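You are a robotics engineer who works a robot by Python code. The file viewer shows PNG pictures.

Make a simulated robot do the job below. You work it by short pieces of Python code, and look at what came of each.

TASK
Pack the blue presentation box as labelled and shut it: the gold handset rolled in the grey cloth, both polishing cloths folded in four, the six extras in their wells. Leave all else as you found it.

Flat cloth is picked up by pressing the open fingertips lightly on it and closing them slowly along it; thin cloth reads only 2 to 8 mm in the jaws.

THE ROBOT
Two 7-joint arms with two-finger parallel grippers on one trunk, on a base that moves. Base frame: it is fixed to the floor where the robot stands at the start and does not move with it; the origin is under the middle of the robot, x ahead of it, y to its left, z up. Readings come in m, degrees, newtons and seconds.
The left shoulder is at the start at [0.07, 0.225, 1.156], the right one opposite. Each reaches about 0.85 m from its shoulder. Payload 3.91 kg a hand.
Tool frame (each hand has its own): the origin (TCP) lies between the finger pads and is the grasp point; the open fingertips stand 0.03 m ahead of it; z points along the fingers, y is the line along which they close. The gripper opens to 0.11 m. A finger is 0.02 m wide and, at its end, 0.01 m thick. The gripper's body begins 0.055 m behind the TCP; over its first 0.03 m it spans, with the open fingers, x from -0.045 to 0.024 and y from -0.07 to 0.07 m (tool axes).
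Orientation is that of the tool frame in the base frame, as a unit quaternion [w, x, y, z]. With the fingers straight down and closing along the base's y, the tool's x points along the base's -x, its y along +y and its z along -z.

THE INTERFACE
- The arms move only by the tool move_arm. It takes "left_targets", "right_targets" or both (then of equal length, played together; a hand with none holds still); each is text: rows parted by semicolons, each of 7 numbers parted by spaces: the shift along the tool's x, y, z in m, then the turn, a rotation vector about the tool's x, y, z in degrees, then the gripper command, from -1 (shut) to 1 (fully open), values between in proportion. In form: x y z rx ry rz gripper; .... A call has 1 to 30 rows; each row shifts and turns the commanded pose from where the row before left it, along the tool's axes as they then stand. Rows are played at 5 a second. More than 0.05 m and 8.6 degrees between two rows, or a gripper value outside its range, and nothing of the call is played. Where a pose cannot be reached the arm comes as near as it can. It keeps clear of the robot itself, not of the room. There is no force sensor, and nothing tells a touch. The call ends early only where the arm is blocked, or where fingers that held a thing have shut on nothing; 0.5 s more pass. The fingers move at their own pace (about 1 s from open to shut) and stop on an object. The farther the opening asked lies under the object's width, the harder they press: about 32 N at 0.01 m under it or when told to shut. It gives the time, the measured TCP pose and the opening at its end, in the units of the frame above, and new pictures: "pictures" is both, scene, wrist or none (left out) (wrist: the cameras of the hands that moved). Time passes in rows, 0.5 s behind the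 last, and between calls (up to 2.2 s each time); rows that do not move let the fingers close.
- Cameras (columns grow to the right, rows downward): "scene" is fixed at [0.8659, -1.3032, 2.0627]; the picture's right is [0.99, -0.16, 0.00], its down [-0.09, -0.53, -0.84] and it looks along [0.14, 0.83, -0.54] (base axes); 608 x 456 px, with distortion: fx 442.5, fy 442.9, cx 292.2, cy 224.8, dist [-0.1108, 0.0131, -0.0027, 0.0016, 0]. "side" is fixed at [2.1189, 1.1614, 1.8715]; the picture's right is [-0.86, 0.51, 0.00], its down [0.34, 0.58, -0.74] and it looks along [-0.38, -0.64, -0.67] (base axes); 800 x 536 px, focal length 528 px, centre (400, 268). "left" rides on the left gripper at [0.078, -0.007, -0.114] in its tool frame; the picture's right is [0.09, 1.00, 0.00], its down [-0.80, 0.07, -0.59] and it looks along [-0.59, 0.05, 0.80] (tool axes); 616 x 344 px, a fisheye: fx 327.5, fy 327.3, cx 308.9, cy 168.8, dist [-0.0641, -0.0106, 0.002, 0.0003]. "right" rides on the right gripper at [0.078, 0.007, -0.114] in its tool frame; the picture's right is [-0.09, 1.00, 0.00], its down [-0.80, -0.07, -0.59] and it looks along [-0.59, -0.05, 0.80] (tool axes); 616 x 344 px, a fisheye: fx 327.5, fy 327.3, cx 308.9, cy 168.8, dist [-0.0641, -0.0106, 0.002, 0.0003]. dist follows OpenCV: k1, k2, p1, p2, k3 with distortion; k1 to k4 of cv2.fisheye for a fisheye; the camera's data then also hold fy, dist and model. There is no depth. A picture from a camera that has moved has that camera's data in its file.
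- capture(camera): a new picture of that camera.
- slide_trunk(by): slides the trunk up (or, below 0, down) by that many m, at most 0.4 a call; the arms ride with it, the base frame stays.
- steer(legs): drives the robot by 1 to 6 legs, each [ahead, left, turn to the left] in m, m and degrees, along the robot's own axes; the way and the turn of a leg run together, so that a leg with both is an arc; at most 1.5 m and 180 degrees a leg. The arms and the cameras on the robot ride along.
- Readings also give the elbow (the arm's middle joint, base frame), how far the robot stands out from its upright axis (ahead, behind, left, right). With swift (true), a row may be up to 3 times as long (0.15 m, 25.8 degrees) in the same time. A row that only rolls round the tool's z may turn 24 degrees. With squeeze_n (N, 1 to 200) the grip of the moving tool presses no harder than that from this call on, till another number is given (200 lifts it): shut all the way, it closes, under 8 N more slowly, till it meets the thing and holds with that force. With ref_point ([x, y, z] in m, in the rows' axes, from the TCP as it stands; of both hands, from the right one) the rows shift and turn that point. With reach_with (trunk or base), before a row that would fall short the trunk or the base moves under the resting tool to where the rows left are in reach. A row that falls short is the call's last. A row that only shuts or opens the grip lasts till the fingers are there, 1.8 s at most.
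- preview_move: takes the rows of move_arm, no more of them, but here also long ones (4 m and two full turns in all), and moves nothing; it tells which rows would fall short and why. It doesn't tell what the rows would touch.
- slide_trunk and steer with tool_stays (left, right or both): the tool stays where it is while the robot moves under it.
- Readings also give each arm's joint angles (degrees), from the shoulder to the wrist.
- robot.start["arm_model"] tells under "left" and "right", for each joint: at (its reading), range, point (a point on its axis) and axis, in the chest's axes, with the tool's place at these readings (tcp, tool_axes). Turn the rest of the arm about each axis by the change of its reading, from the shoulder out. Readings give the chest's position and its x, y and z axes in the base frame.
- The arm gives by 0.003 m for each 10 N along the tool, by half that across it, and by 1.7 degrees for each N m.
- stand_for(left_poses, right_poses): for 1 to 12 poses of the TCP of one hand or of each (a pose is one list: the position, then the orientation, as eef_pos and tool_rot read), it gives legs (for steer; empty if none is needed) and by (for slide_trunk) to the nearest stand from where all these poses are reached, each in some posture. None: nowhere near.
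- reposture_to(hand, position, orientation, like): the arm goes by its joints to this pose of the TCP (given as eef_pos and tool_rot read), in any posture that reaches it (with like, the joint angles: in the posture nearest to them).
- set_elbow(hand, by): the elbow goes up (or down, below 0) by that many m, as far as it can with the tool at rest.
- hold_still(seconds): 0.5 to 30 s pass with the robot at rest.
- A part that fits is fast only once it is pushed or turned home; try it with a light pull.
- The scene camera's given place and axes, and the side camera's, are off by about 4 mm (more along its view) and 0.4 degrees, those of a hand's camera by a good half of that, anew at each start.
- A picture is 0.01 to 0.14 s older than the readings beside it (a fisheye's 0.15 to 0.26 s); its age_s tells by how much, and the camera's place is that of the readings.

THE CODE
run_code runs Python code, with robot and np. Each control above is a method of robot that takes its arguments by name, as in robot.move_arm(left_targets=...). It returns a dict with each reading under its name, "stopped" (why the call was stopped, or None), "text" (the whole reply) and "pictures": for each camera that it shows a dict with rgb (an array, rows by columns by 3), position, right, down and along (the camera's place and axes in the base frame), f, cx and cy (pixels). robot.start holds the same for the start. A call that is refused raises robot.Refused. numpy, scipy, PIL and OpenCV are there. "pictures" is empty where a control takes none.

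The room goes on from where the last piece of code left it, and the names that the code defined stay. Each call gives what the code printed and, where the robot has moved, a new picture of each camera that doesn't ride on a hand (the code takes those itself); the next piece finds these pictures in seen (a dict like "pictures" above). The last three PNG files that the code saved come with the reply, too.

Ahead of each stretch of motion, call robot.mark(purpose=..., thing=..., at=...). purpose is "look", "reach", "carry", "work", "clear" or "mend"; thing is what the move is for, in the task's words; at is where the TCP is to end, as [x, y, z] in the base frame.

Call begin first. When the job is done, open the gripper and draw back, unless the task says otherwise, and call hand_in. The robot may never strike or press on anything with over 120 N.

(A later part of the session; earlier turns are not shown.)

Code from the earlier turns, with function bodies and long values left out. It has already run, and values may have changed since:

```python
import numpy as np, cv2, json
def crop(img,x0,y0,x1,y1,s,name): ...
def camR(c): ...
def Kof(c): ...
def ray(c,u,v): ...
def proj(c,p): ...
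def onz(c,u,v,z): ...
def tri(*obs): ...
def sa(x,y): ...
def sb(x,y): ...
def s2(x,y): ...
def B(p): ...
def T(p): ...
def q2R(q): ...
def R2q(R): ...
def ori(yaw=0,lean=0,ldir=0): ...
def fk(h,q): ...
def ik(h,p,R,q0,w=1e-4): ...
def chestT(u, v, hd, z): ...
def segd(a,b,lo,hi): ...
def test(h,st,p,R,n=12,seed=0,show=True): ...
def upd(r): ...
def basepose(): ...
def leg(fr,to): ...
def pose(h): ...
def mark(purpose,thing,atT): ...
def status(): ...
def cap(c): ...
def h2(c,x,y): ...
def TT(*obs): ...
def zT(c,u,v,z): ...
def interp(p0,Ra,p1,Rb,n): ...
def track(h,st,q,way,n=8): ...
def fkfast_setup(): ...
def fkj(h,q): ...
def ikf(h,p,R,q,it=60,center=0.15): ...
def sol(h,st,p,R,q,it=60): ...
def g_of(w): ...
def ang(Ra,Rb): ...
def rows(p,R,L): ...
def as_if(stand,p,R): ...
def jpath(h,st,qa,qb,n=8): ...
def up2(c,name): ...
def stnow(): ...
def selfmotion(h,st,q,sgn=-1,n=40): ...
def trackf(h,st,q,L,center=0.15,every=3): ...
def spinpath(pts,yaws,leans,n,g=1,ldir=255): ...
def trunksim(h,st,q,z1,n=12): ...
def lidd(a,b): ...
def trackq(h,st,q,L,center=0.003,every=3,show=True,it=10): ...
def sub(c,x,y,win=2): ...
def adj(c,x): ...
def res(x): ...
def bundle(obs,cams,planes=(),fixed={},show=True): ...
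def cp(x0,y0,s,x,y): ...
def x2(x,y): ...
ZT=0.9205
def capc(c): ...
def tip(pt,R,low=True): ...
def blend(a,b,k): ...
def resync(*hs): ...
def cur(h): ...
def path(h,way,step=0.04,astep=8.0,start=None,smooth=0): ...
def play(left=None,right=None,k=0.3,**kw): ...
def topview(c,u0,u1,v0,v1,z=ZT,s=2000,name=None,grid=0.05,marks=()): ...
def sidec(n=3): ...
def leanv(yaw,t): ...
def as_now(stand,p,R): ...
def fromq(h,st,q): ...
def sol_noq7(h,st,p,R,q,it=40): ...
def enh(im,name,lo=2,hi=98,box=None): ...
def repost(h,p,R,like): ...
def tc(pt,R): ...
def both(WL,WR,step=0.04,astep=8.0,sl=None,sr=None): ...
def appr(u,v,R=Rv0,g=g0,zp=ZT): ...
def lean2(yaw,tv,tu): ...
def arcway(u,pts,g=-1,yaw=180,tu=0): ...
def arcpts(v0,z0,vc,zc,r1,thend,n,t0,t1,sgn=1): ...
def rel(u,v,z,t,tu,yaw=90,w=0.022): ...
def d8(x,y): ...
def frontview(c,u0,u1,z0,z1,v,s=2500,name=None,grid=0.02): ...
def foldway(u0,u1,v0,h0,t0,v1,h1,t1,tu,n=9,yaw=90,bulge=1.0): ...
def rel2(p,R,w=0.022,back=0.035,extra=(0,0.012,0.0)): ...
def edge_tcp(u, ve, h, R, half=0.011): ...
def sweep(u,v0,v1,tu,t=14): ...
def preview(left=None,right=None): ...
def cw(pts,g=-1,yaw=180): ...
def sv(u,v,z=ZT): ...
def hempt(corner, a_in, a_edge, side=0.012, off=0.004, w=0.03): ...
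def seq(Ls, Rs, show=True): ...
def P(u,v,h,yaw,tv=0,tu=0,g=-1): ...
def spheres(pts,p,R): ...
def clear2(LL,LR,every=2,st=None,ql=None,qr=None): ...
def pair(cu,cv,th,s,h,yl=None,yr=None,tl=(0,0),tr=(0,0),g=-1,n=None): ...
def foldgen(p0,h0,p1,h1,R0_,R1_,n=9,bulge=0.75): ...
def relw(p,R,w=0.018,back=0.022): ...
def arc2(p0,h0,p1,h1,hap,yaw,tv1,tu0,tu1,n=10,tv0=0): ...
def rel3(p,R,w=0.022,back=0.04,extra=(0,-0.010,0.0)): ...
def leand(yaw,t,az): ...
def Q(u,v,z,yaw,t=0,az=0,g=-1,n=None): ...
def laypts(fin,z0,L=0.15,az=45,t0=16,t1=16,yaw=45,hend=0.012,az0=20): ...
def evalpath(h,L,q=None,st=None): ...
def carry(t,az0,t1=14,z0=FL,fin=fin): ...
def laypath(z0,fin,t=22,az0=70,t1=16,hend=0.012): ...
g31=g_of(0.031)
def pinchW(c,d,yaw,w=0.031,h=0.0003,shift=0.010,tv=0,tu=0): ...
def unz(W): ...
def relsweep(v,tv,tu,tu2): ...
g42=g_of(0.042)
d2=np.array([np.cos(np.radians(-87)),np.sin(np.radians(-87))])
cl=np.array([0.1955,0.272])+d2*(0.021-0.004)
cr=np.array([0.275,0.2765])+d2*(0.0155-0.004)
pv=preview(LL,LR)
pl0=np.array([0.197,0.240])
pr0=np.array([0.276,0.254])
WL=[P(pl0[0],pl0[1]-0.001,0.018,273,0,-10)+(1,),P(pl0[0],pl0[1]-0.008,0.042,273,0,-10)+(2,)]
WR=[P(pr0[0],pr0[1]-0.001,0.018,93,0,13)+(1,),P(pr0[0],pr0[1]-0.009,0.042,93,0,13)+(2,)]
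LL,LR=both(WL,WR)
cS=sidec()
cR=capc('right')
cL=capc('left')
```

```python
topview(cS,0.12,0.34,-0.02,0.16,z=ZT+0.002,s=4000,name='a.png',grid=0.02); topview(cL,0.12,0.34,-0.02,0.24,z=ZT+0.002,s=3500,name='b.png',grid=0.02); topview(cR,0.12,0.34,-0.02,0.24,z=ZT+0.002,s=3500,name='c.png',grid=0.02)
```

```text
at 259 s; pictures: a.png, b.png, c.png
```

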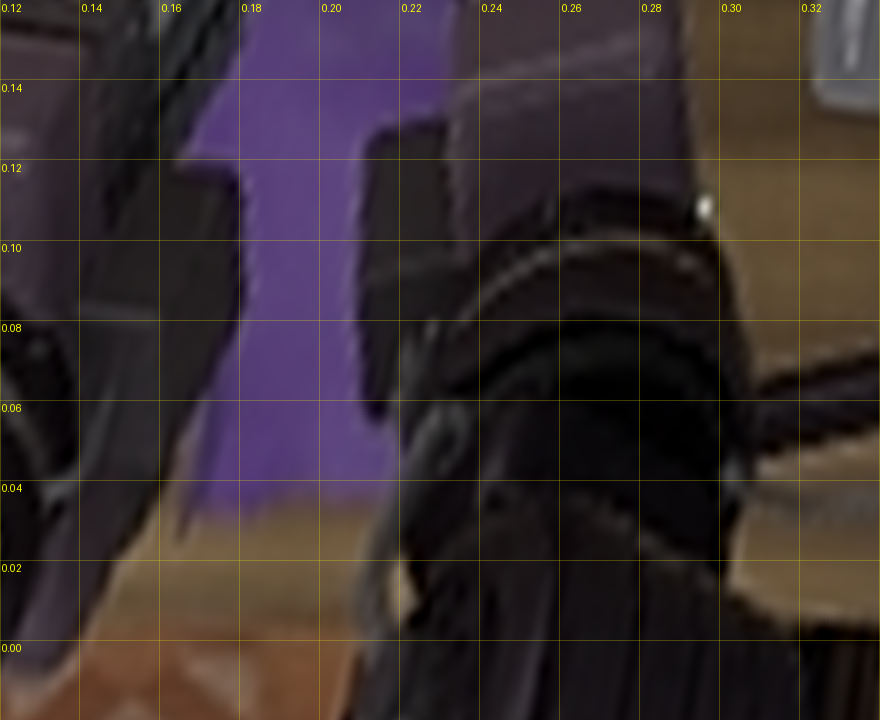

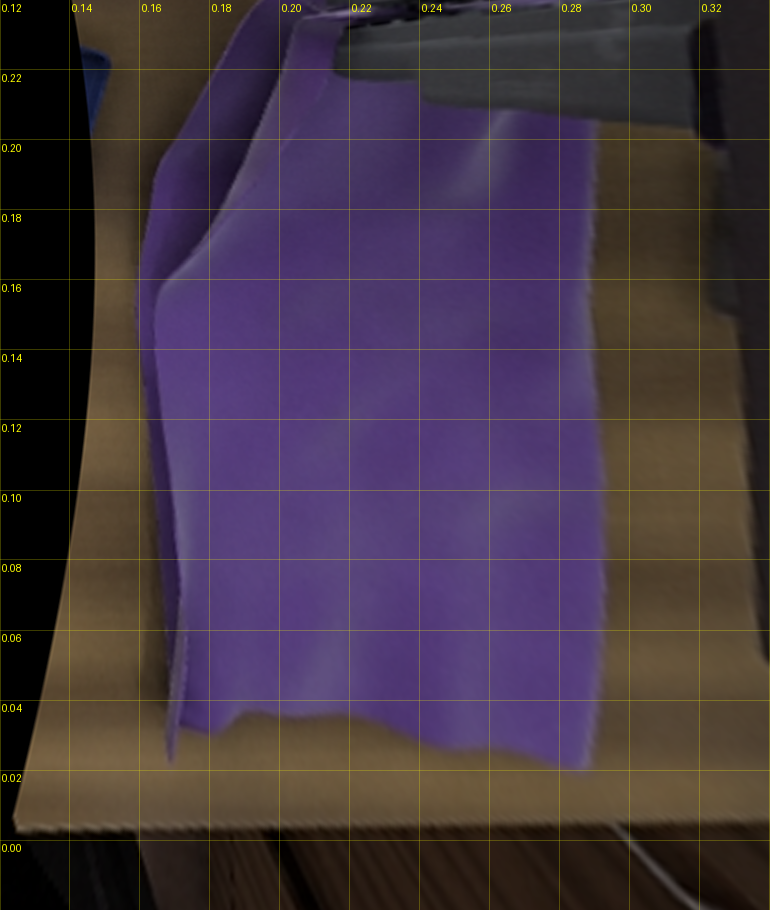

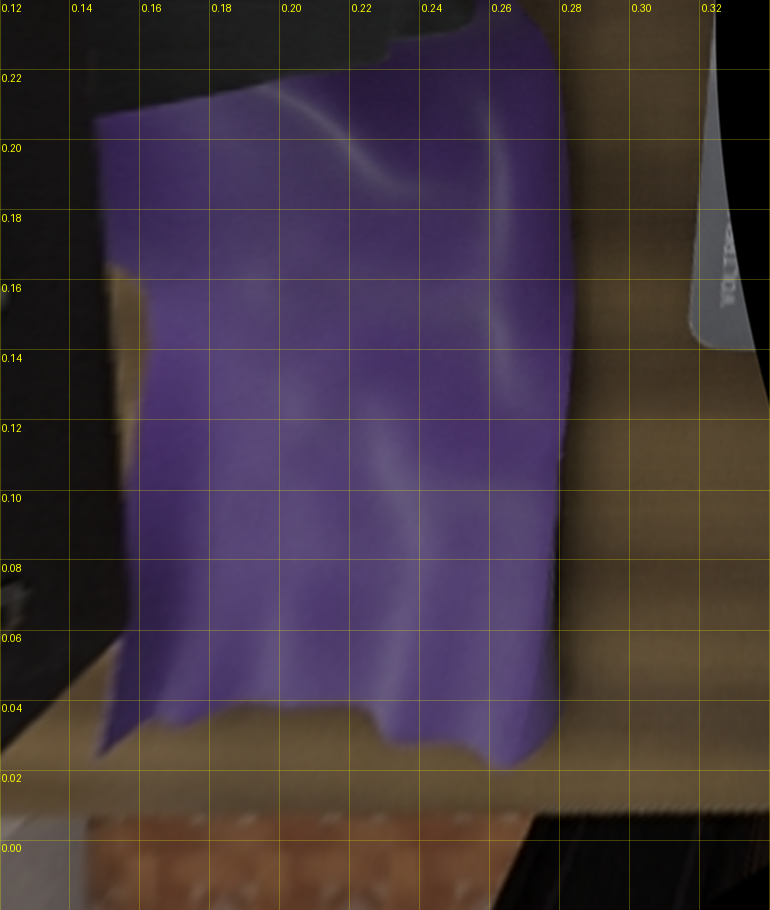

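```python
pl1=(0.192,0.068); pr1=(0.272,0.059)
AL=arc2((0.197,0.232),0.042,pl1,0.013,0.078,271,-33,-10,-10); AR=arc2((0.276,0.245),0.042,pr1,0.015,0.086,91,-33,13,13)
LL,LR=both(AL,AR); print(len(LL))
for a,b in zip(LL,LR): print((a[0]+a[1][:,2]*0.03).round(3),(b[0]+b[1][:,2]*0.03).round(3))
clear2(LL,LR,every=2); print(evalpath('left',LL)[:3]); print(evalpath('right',LR)[:3])
pv=preview(LL,LR)
```

```text
10
[0.196 0.215 0.98 ] [0.276 0.228 0.983]
[0.196 0.193 0.992] [0.275 0.203 0.997]
[0.195 0.167 0.998] [0.274 0.173 1.005]
[0.194 0.14  0.996] [0.274 0.143 1.005]
[0.193 0.117 0.989] [0.273 0.116 0.997]
[0.193 0.097 0.979] [0.273 0.093 0.986]
[0.192 0.083 0.967] [0.272 0.077 0.973]
[0.192 0.074 0.955] [0.272 0.066 0.96 ]
[0.192 0.069 0.944] [0.272 0.061 0.947]
[0.192 0.068 0.934] [0.272 0.059 0.936]
0 [0.19 0.21 1.01] [0.28 0.23 1.01] gap 0.023 (14, 30) e 0.000 0.000 q5 -60 -64 shelf 0.25
2 [0.19 0.16 1.03] [0.28 0.17 1.03] gap 0.023 (14, 30) e 0.000 0.000 q5 -60 -62 shelf 0.20
4 [0.19 0.11 1.02] [0.28 0.1  1.02] gap 0.023 (14, 30) e 0.000 0.000 q5 -61 -56 shelf 0.19
6 [0.19 0.07 0.99] [0.28 0.06 1.  ] gap 0.024 (14, 30) e 0.000 0.000 q5 -62 -38 shelf 0.20
8 [0.19 0.05 0.97] [0.28 0.04 0.97] gap 0.024 (14, 30) e 0.000 0.000 q5 -60 -12 shelf 0.20
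9 [0.19 0.05 0.96] [0.28 0.04 0.96] gap 0.024 (14, 30) e 0.000 0.000 q5 -57 -7 shelf 0.21
min gap 0.023
(np.float64(4.753365886155178e-16), array([  77.,   14., -118.,   82.,  -63.,  -59.,   69.]), array([  91.,   21., -108.,  120.,  -57.,    2.,   96.]))
(np.float64(3.387999773988765e-16), array([  63.,   34., -117.,   88.,  -65.,  -59.,   22.]), array([ 83.,  56., -97., 134.,  -7.,  -2.,  62.]))
every row is in reach
at 259 s; pictures: scene, side
```

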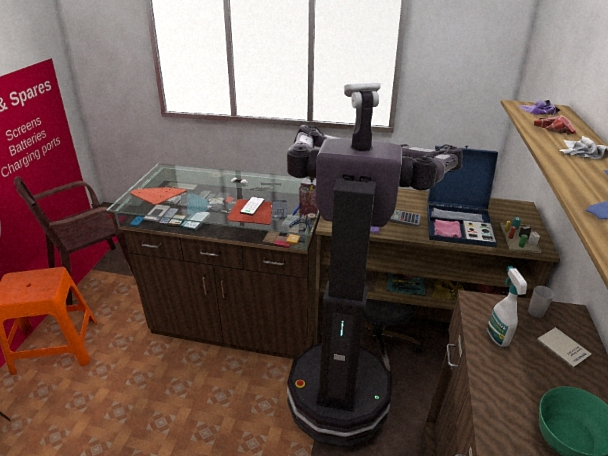

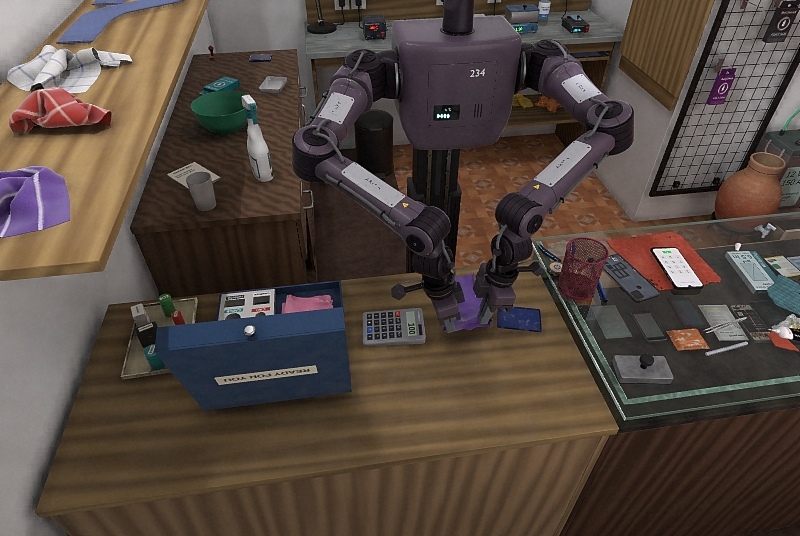

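```python
mark('work','purple polishing cloth',(0.232,0.045,ZT+0.04))
r=play(LL,LR,k=0.2)
cS=sidec(); cR=capc('right'); cL=capc('left')
crop(cS['rgb'],410,235,530,345,8,'a.png'); up2(cL,'b.png'); up2(cR,'c.png')
```

```text
left at [0.1869 0.051  0.9578] err [ 0.0001 -0.0009 -0.0005] 0.2deg w 0.0023 q [  83   11 -123  119  -57  -57   98] elb [-0.08  0.07  1.32]
right at [0.2782 0.0422 0.9601] err [-0.0005 -0.0009  0.0001] 0.1deg w 0.0031 q [  71   52 -126  132   -6  -59   27] elb [ 0.63 -0.04  1.29]
at 262 s; pictures: scene, side, a.png, b.png, c.png
```

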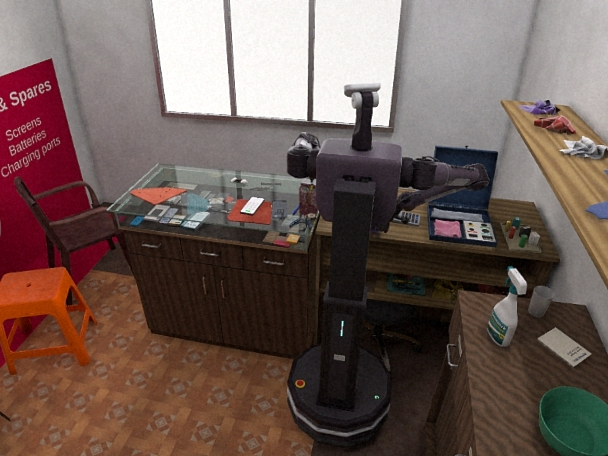

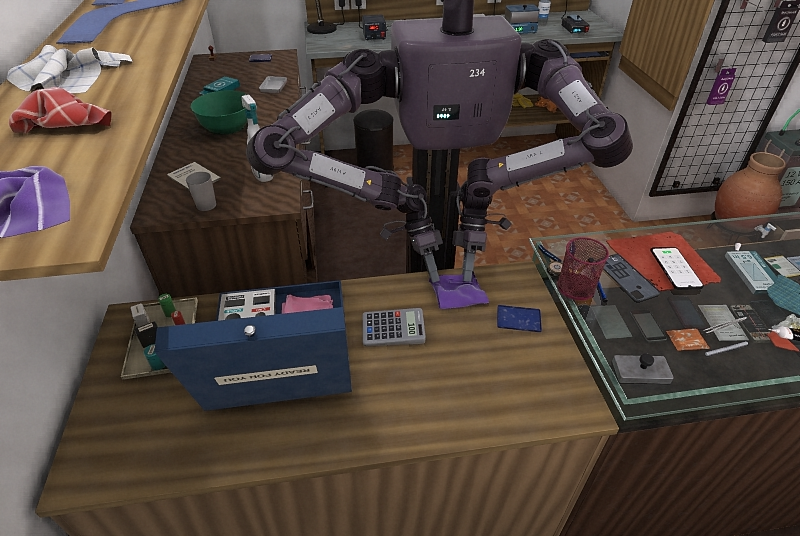

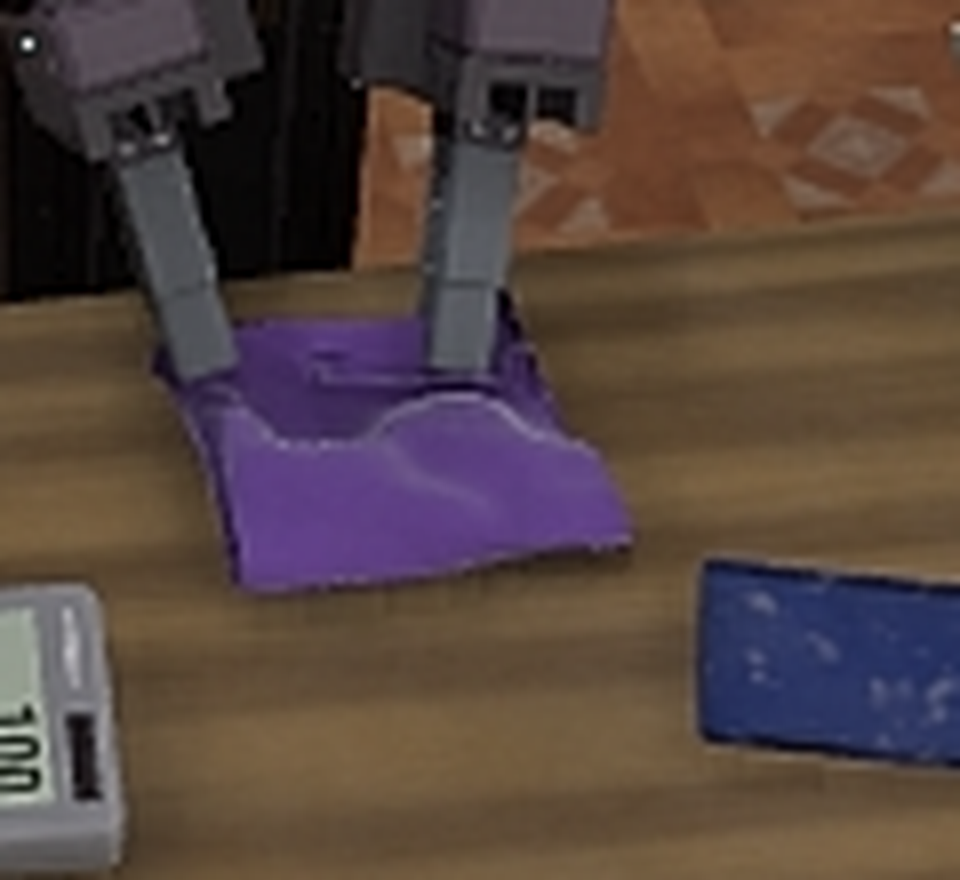

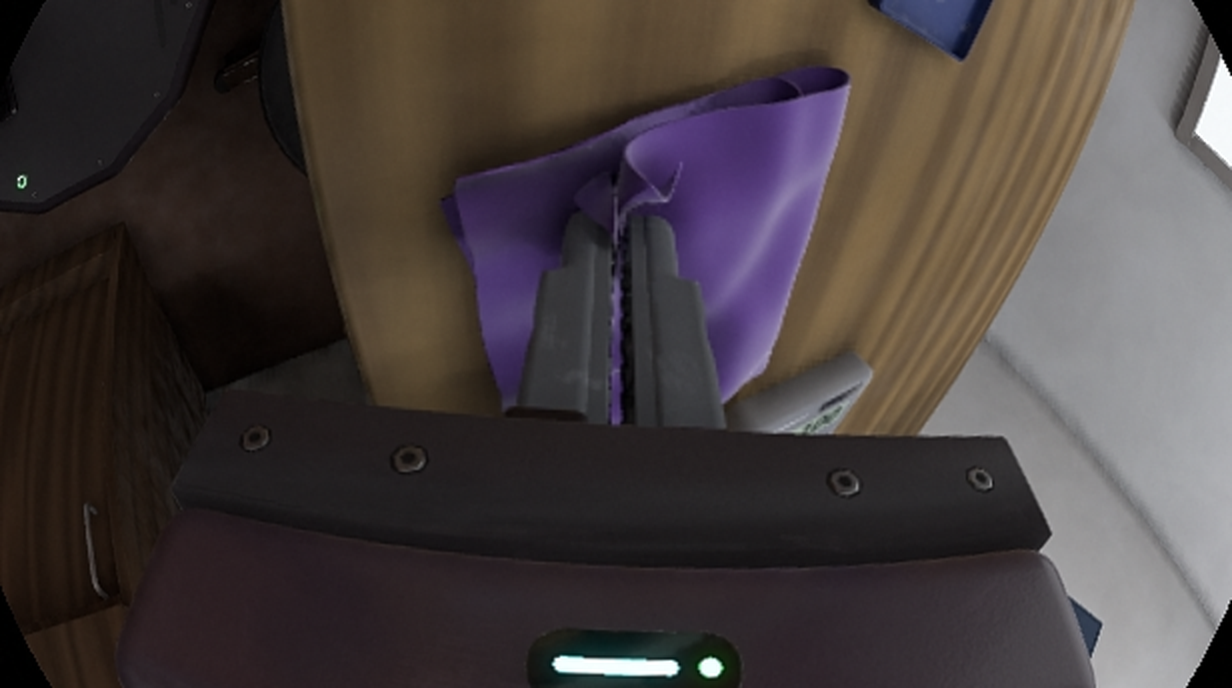

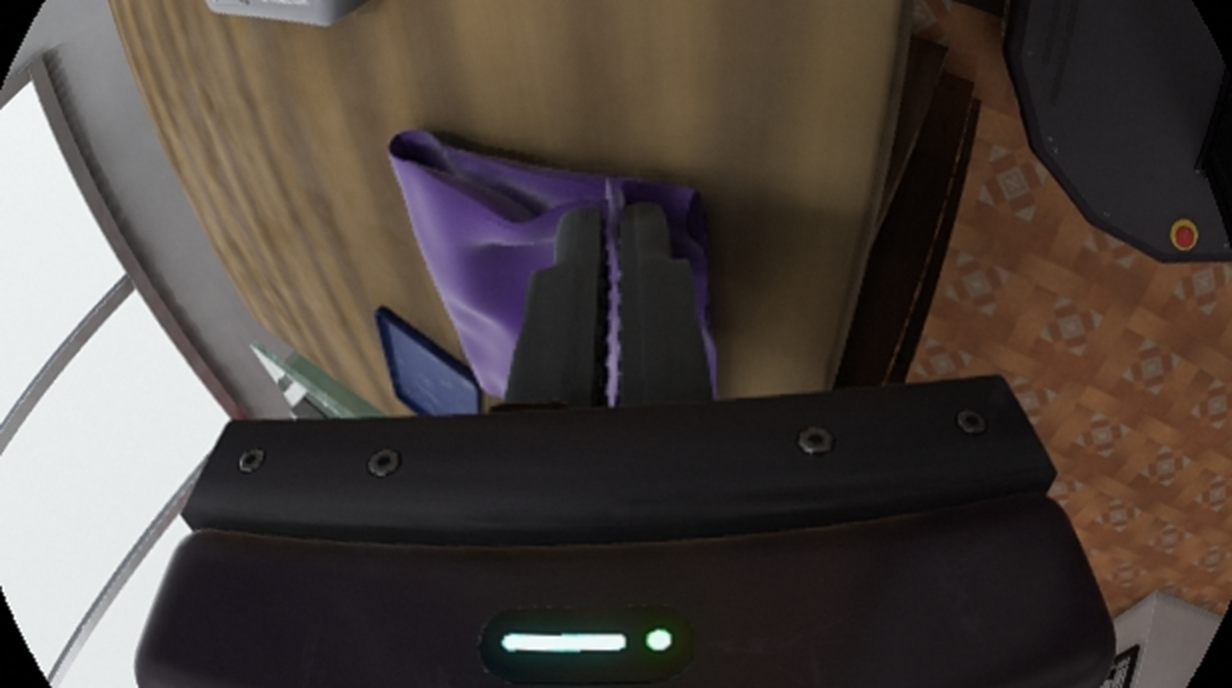

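```python
topview(cS,0.12,0.34,-0.02,0.2,z=ZT+0.006,s=4000,name='a.png',grid=0.02); topview(cL,0.12,0.34,-0.02,0.2,z=ZT+0.006,s=4000,name='b.png',grid=0.02); topview(cR,0.12,0.34,-0.02,0.2,z=ZT+0.006,s=4000,name='c.png',grid=0.02)
```

```text
at 262 s; pictures: a.png, b.png, c.png
```

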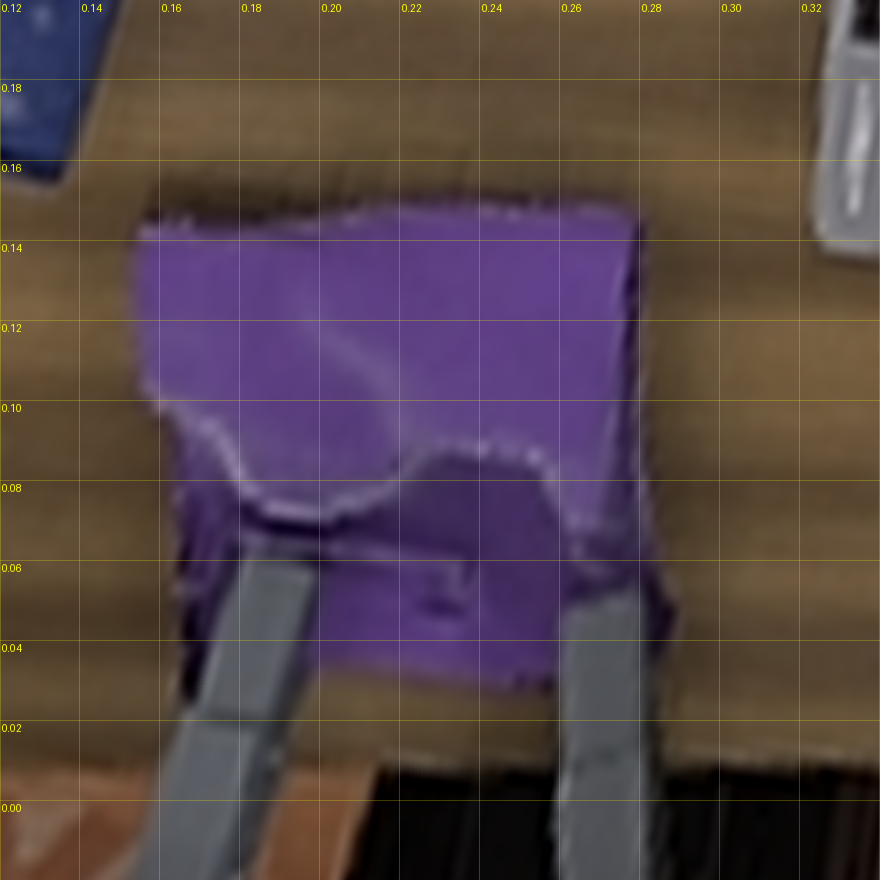

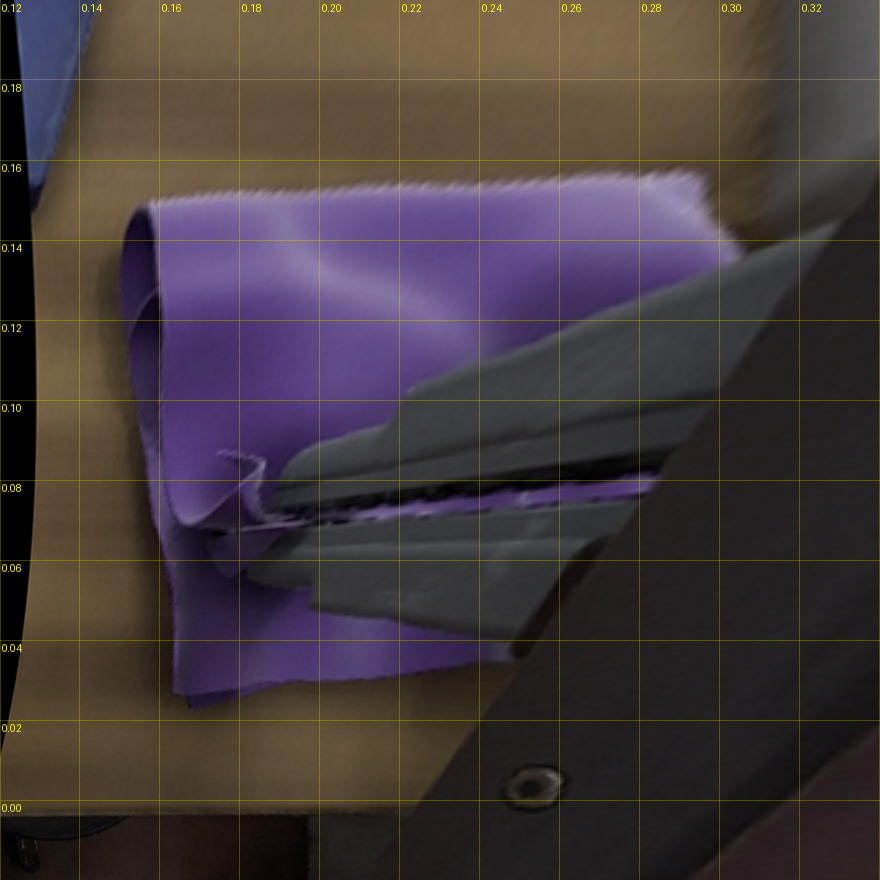

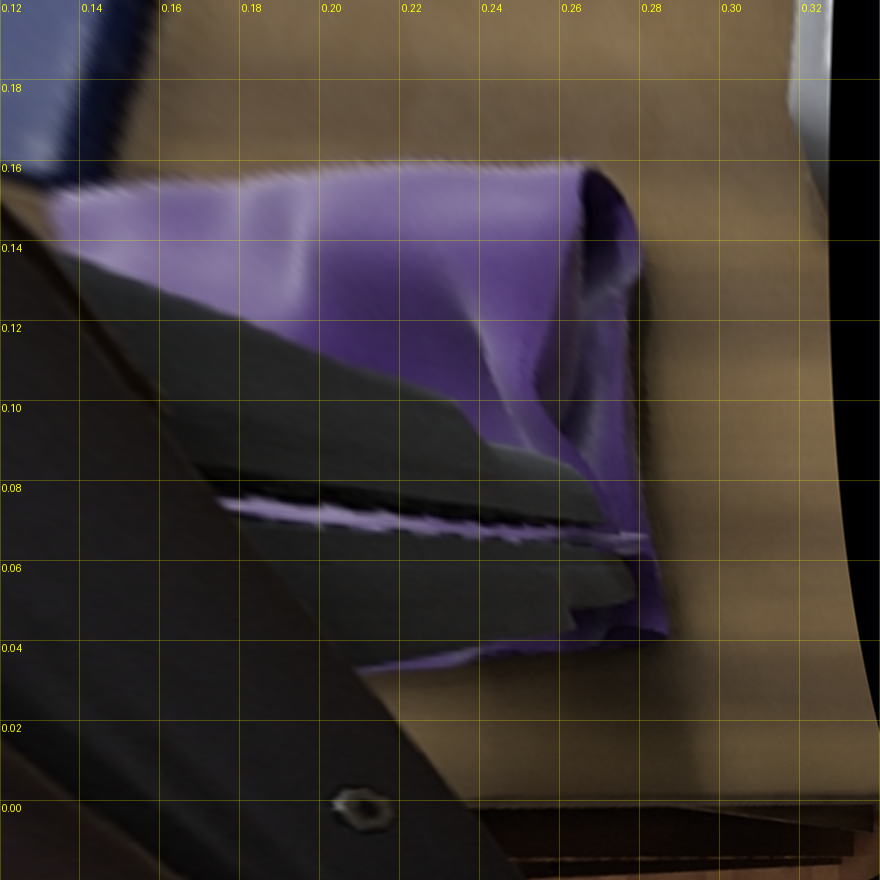

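```python
w_=0.018; gw=g_of(w_)
def relsw2(u,v,h,yaw,tu,v_end):
    R=lean2(yaw,-33,tu); up=R[:,1]*np.sign(R[2,1]); q=np.array([u,v,ZT+h])+up*w_*0.35
    return [(tc(q,R),R,gw,2),P(u,v-0.013,h+0.005,yaw,-26,tu,gw)+(2,),P(u,v_end,h+0.003,yaw,-17,tu,gw)+(3,),P(u,v_end-0.004,0.055,yaw,-10,tu,gw)+(2,)]
G1,G2=both(relsw2(0.192,0.068,0.013,271,-10,0.026),relsw2(0.272,0.059,0.015,91,13,0.026))
clear2(G1,G2,every=0); print(evalpath('right',G2)[:4])
pv=preview(G1,G2)
if 'every row' in pv['text']:
    mark('clear','purple polishing cloth',(0.232,0.02,ZT+0.085))
    r=play(G1,G2,k=0.3)
    cS=sidec(); cR=capc('right'); cL=capc('left')
    topview(cS,0.12,0.34,-0.02,0.2,z=ZT+0.006,s=4000,name='a.png',grid=0.02); up2(cL,'b.png'); up2(cR,'c.png')
```

```text
min gap 0.023
(np.float64(2.423651445728339e-16), array([  60.,   50., -122.,  131.,  -69.,  -58.,   27.]), array([ 69.,  55., -92., 133.,  -9., -32.,  72.]), np.float64(0.20304438515338694))
every row is in reach
left at [0.1865 0.0167 1.0044] err [-0.0003 -0.0001 -0.0002] 0.2deg w 0.0175 q [  89   18 -111  124  -64  -25  101] elb [-0.12  0.06  1.35]
right at [0.2778 0.0172 1.0036] err [-0.0009  0.0002 -0.0007] 0.3deg w 0.0179 q [  74   50 -100  134  -64  -31   74] elb [ 0.62 -0.02  1.3 ]
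at 265 s; pictures: scene, side, a.png, b.png, c.png
```

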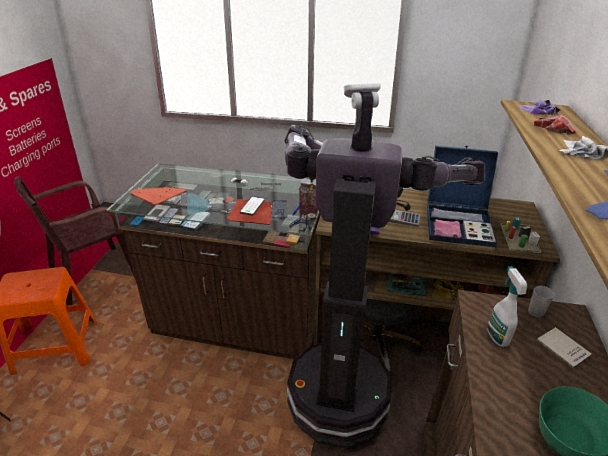

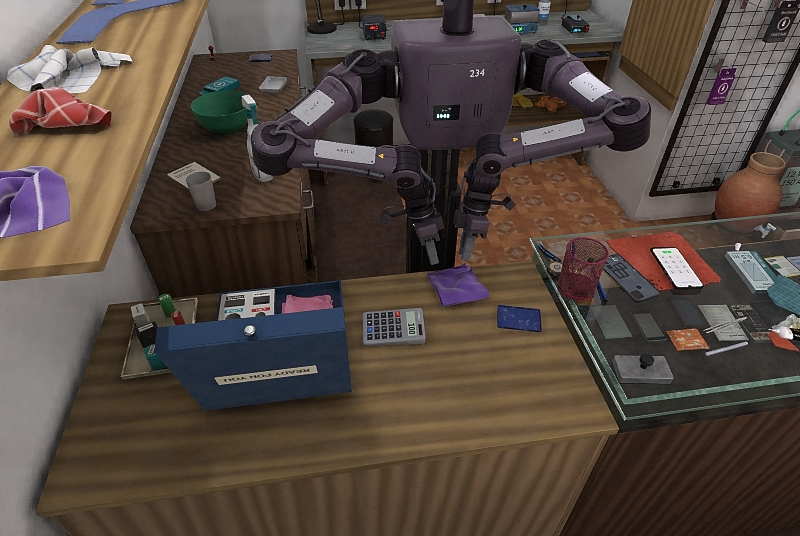

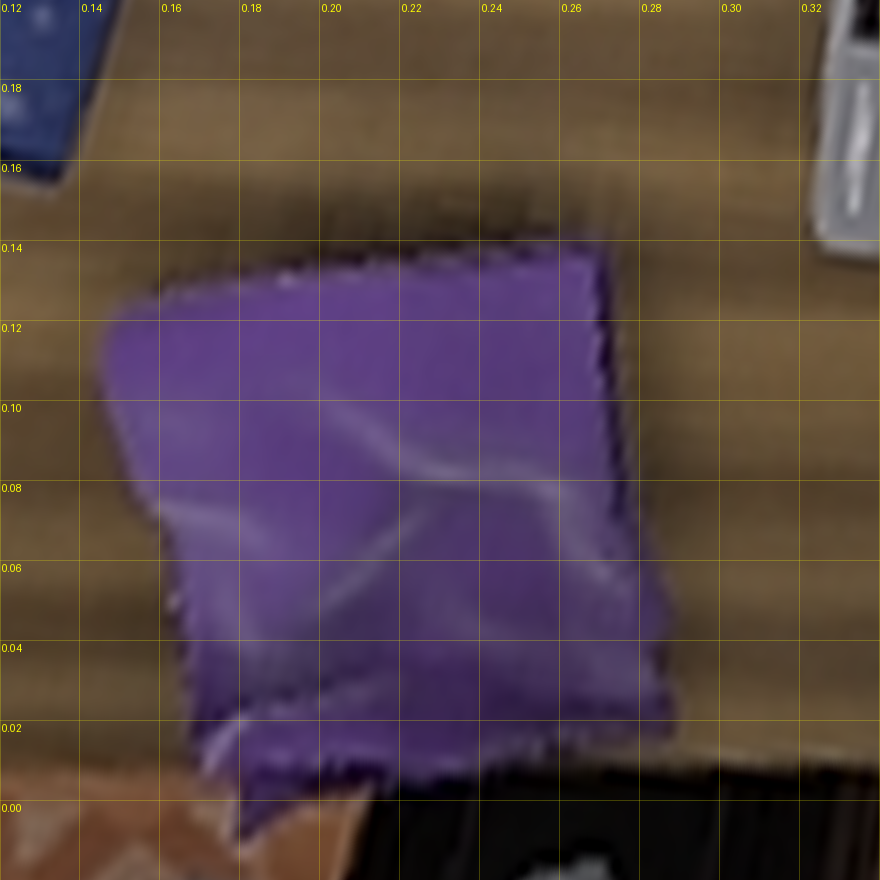

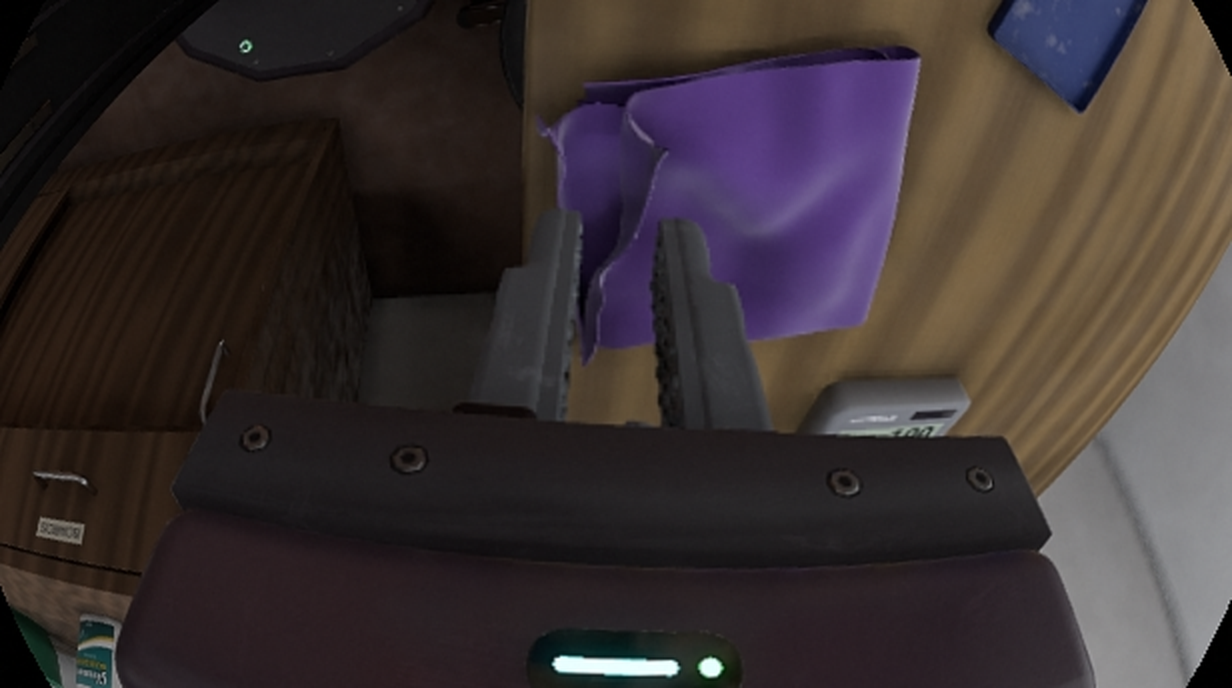

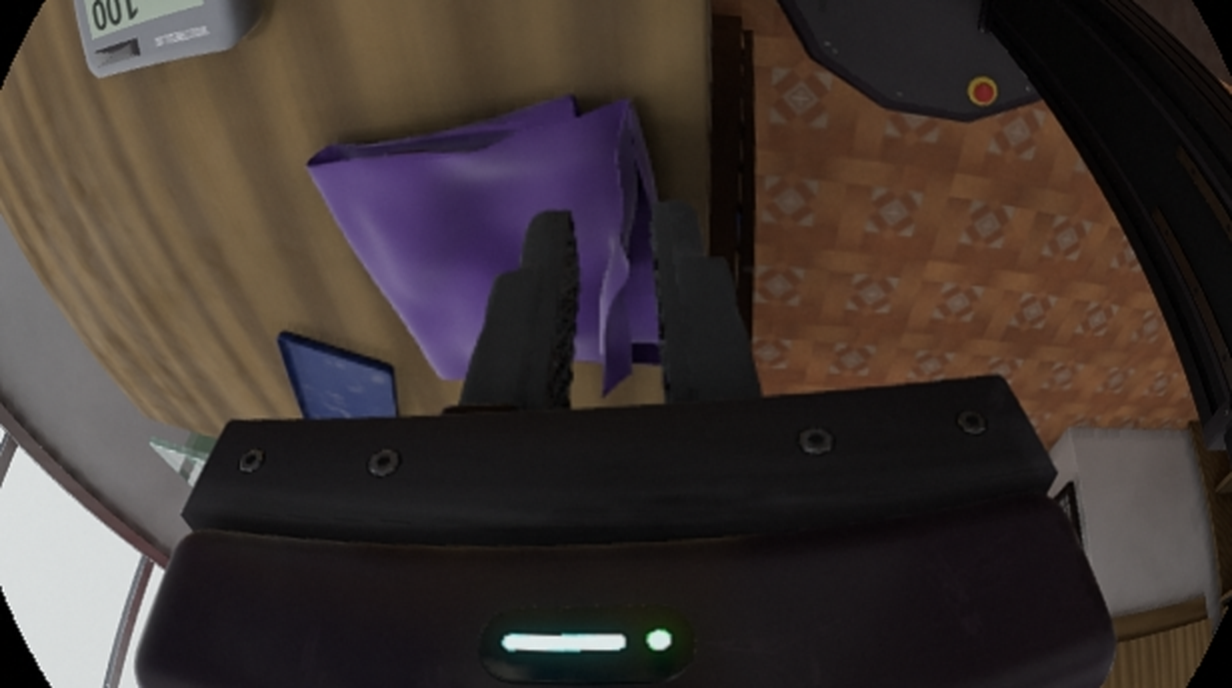

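```python
def svc(c,u,v,z): return (c,*proj(c,B(np.array([[u,v,z]])))[0])
print('standing corner',TT(h2(cL,665,152),h2(cR,605,393)), TT(h2(cL,665,152),svc(cS,0.179,-0.012,ZT+0.006)))
print('near right top',TT(h2(cL,587,362),h2(cR,628,100)))
print('far right',TT(h2(cL,866,324),h2(cR,308,163)))
print('far left',TT(h2(cL,919,58),h2(cR,443,378)))
crop(cS['rgb'],420,250,500,315,11,'a.png')
topview(cL,0.12,0.34,-0.02,0.2,z=ZT+0.008,s=4000,name='b.png',grid=0.02); topview(cR,0.12,0.34,-0.02,0.2,z=ZT+0.008,s=4000,name='c.png',grid=0.02)
```

```text
standing corner (array([0.175 , 0.0359, 0.9548]), [0.0008, 0.0008]) (array([0.1829, 0.0301, 0.9572]), [0.0097, 0.0097])
near right top (array([0.2864, 0.0252, 0.9305]), [0.0005, 0.0005])
far right (array([0.2671, 0.1441, 0.934 ]), [0.0001, 0.0001])
far left (array([0.1437, 0.1202, 0.9348]), [0.0006, 0.0006])
at 265 s; pictures: a.png, b.png, c.png
```

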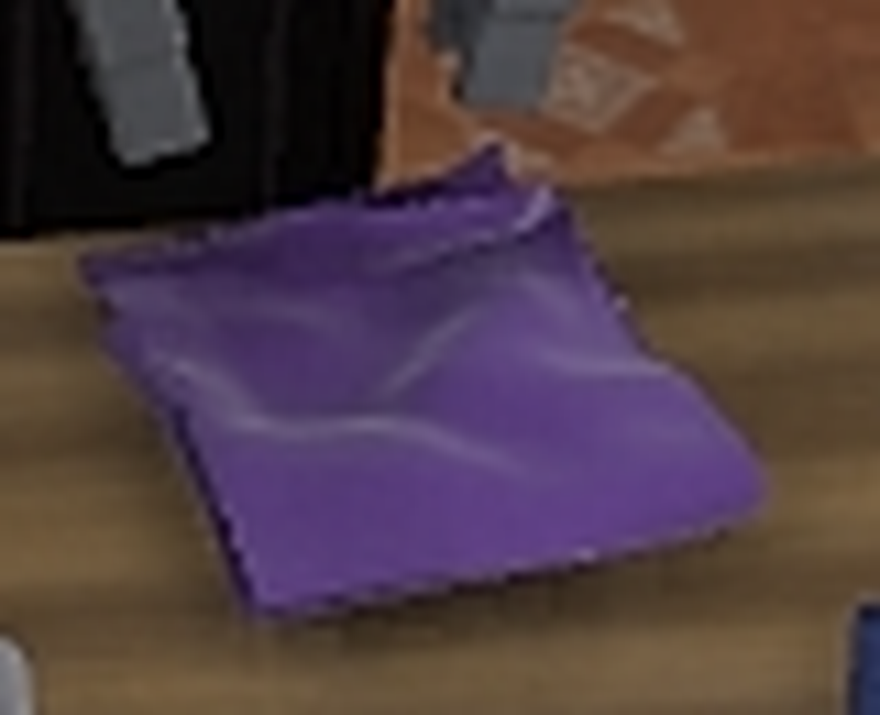

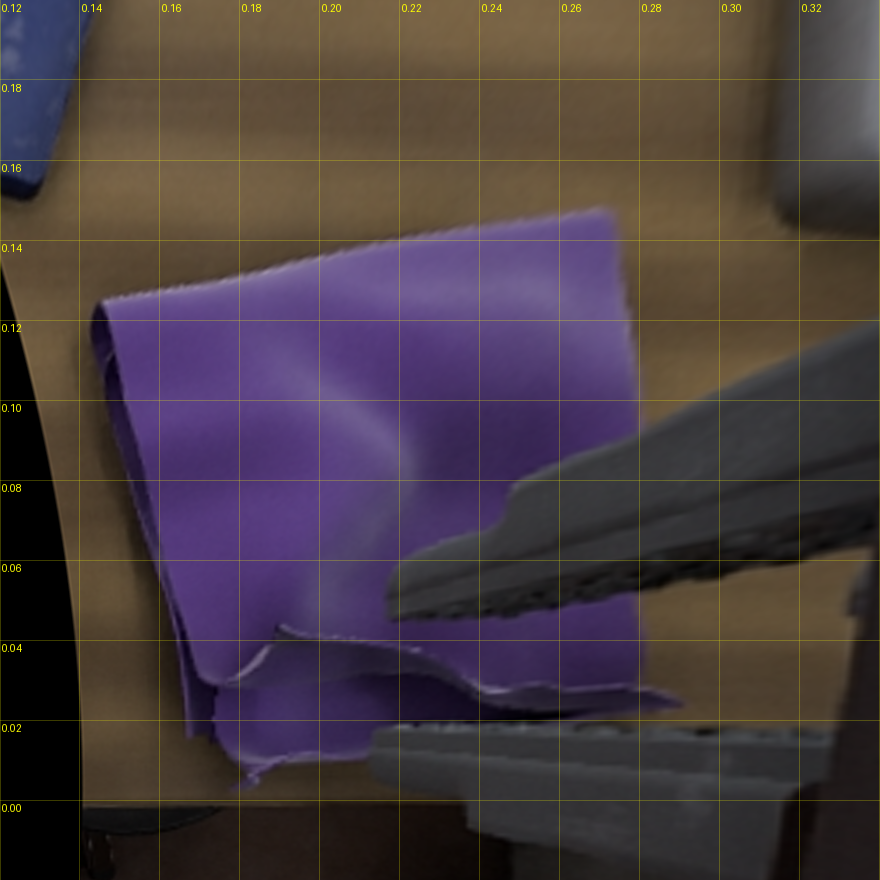

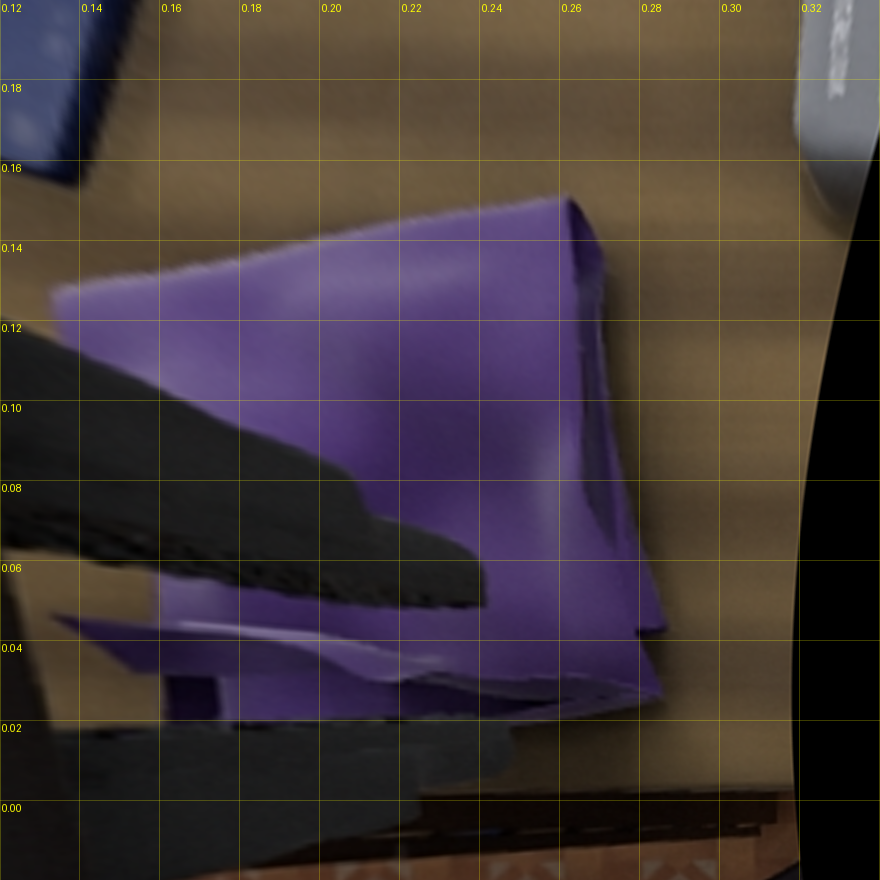

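```python
g37=g_of(0.037)
d55=np.array([np.cos(np.radians(55)),np.sin(np.radians(55))])
cc=np.array([0.269,0.1425])-d55*0.0135; print(cc)
WR=[P(0.270,0.06,0.06,80,-5,9,g37),P(cc[0],cc[1],0.045,55,0,0,g37)]
WL=[P(0.14,0.02,0.10,262,-6,-8,g31),P(0.07,0.03,0.16,245,0,0,g31)]
LL,LR=both(WL,WR); print(len(LL))
clear2(LL,LR,every=0); print(evalpath('right',LR)[:4])
pv=preview(LL,LR)
if 'every row' in pv['text']:
    mark('reach','purple polishing cloth',(cc[0],cc[1],ZT+0.075))
    r=play(LL,LR,k=0.4)
    cS=sidec(); cR=capc('right')
    topview(cS,0.12,0.34,-0.02,0.2,z=ZT+0.006,s=4000,name='a.png',grid=0.02); topview(cR,0.12,0.34,-0.02,0.2,z=ZT+0.008,s=4000,name='b.png',grid=0.02); up2(cR,'c.png')
```

```text
[0.2613 0.1314]
6
min gap 0.043
(np.float64(1.594436429147036e-16), array([  76.,   27., -101.,   99.,  -77.,  -24.,   81.]), array([ 83.,  46., -98., 128., -68.,  -8., 107.]), np.float64(0.21140852134798152))
every row is in reach
left at [0.0696 0.0301 1.1101] err [-0.0004  0.0001 -0.0004] 0.4deg w 0.0304 q [ 114   36 -112  134  -71    9   71] elb [-0.2   0.    1.46]
right at [0.2605 0.1321 0.9948] err [-0.0008  0.0007 -0.0007] 0.3deg w 0.0371 q [  88   26 -108  101  -72   -6  110] elb [0.52 0.05 1.35]
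at 267 s; pictures: scene, side, a.png, b.png, c.png
```

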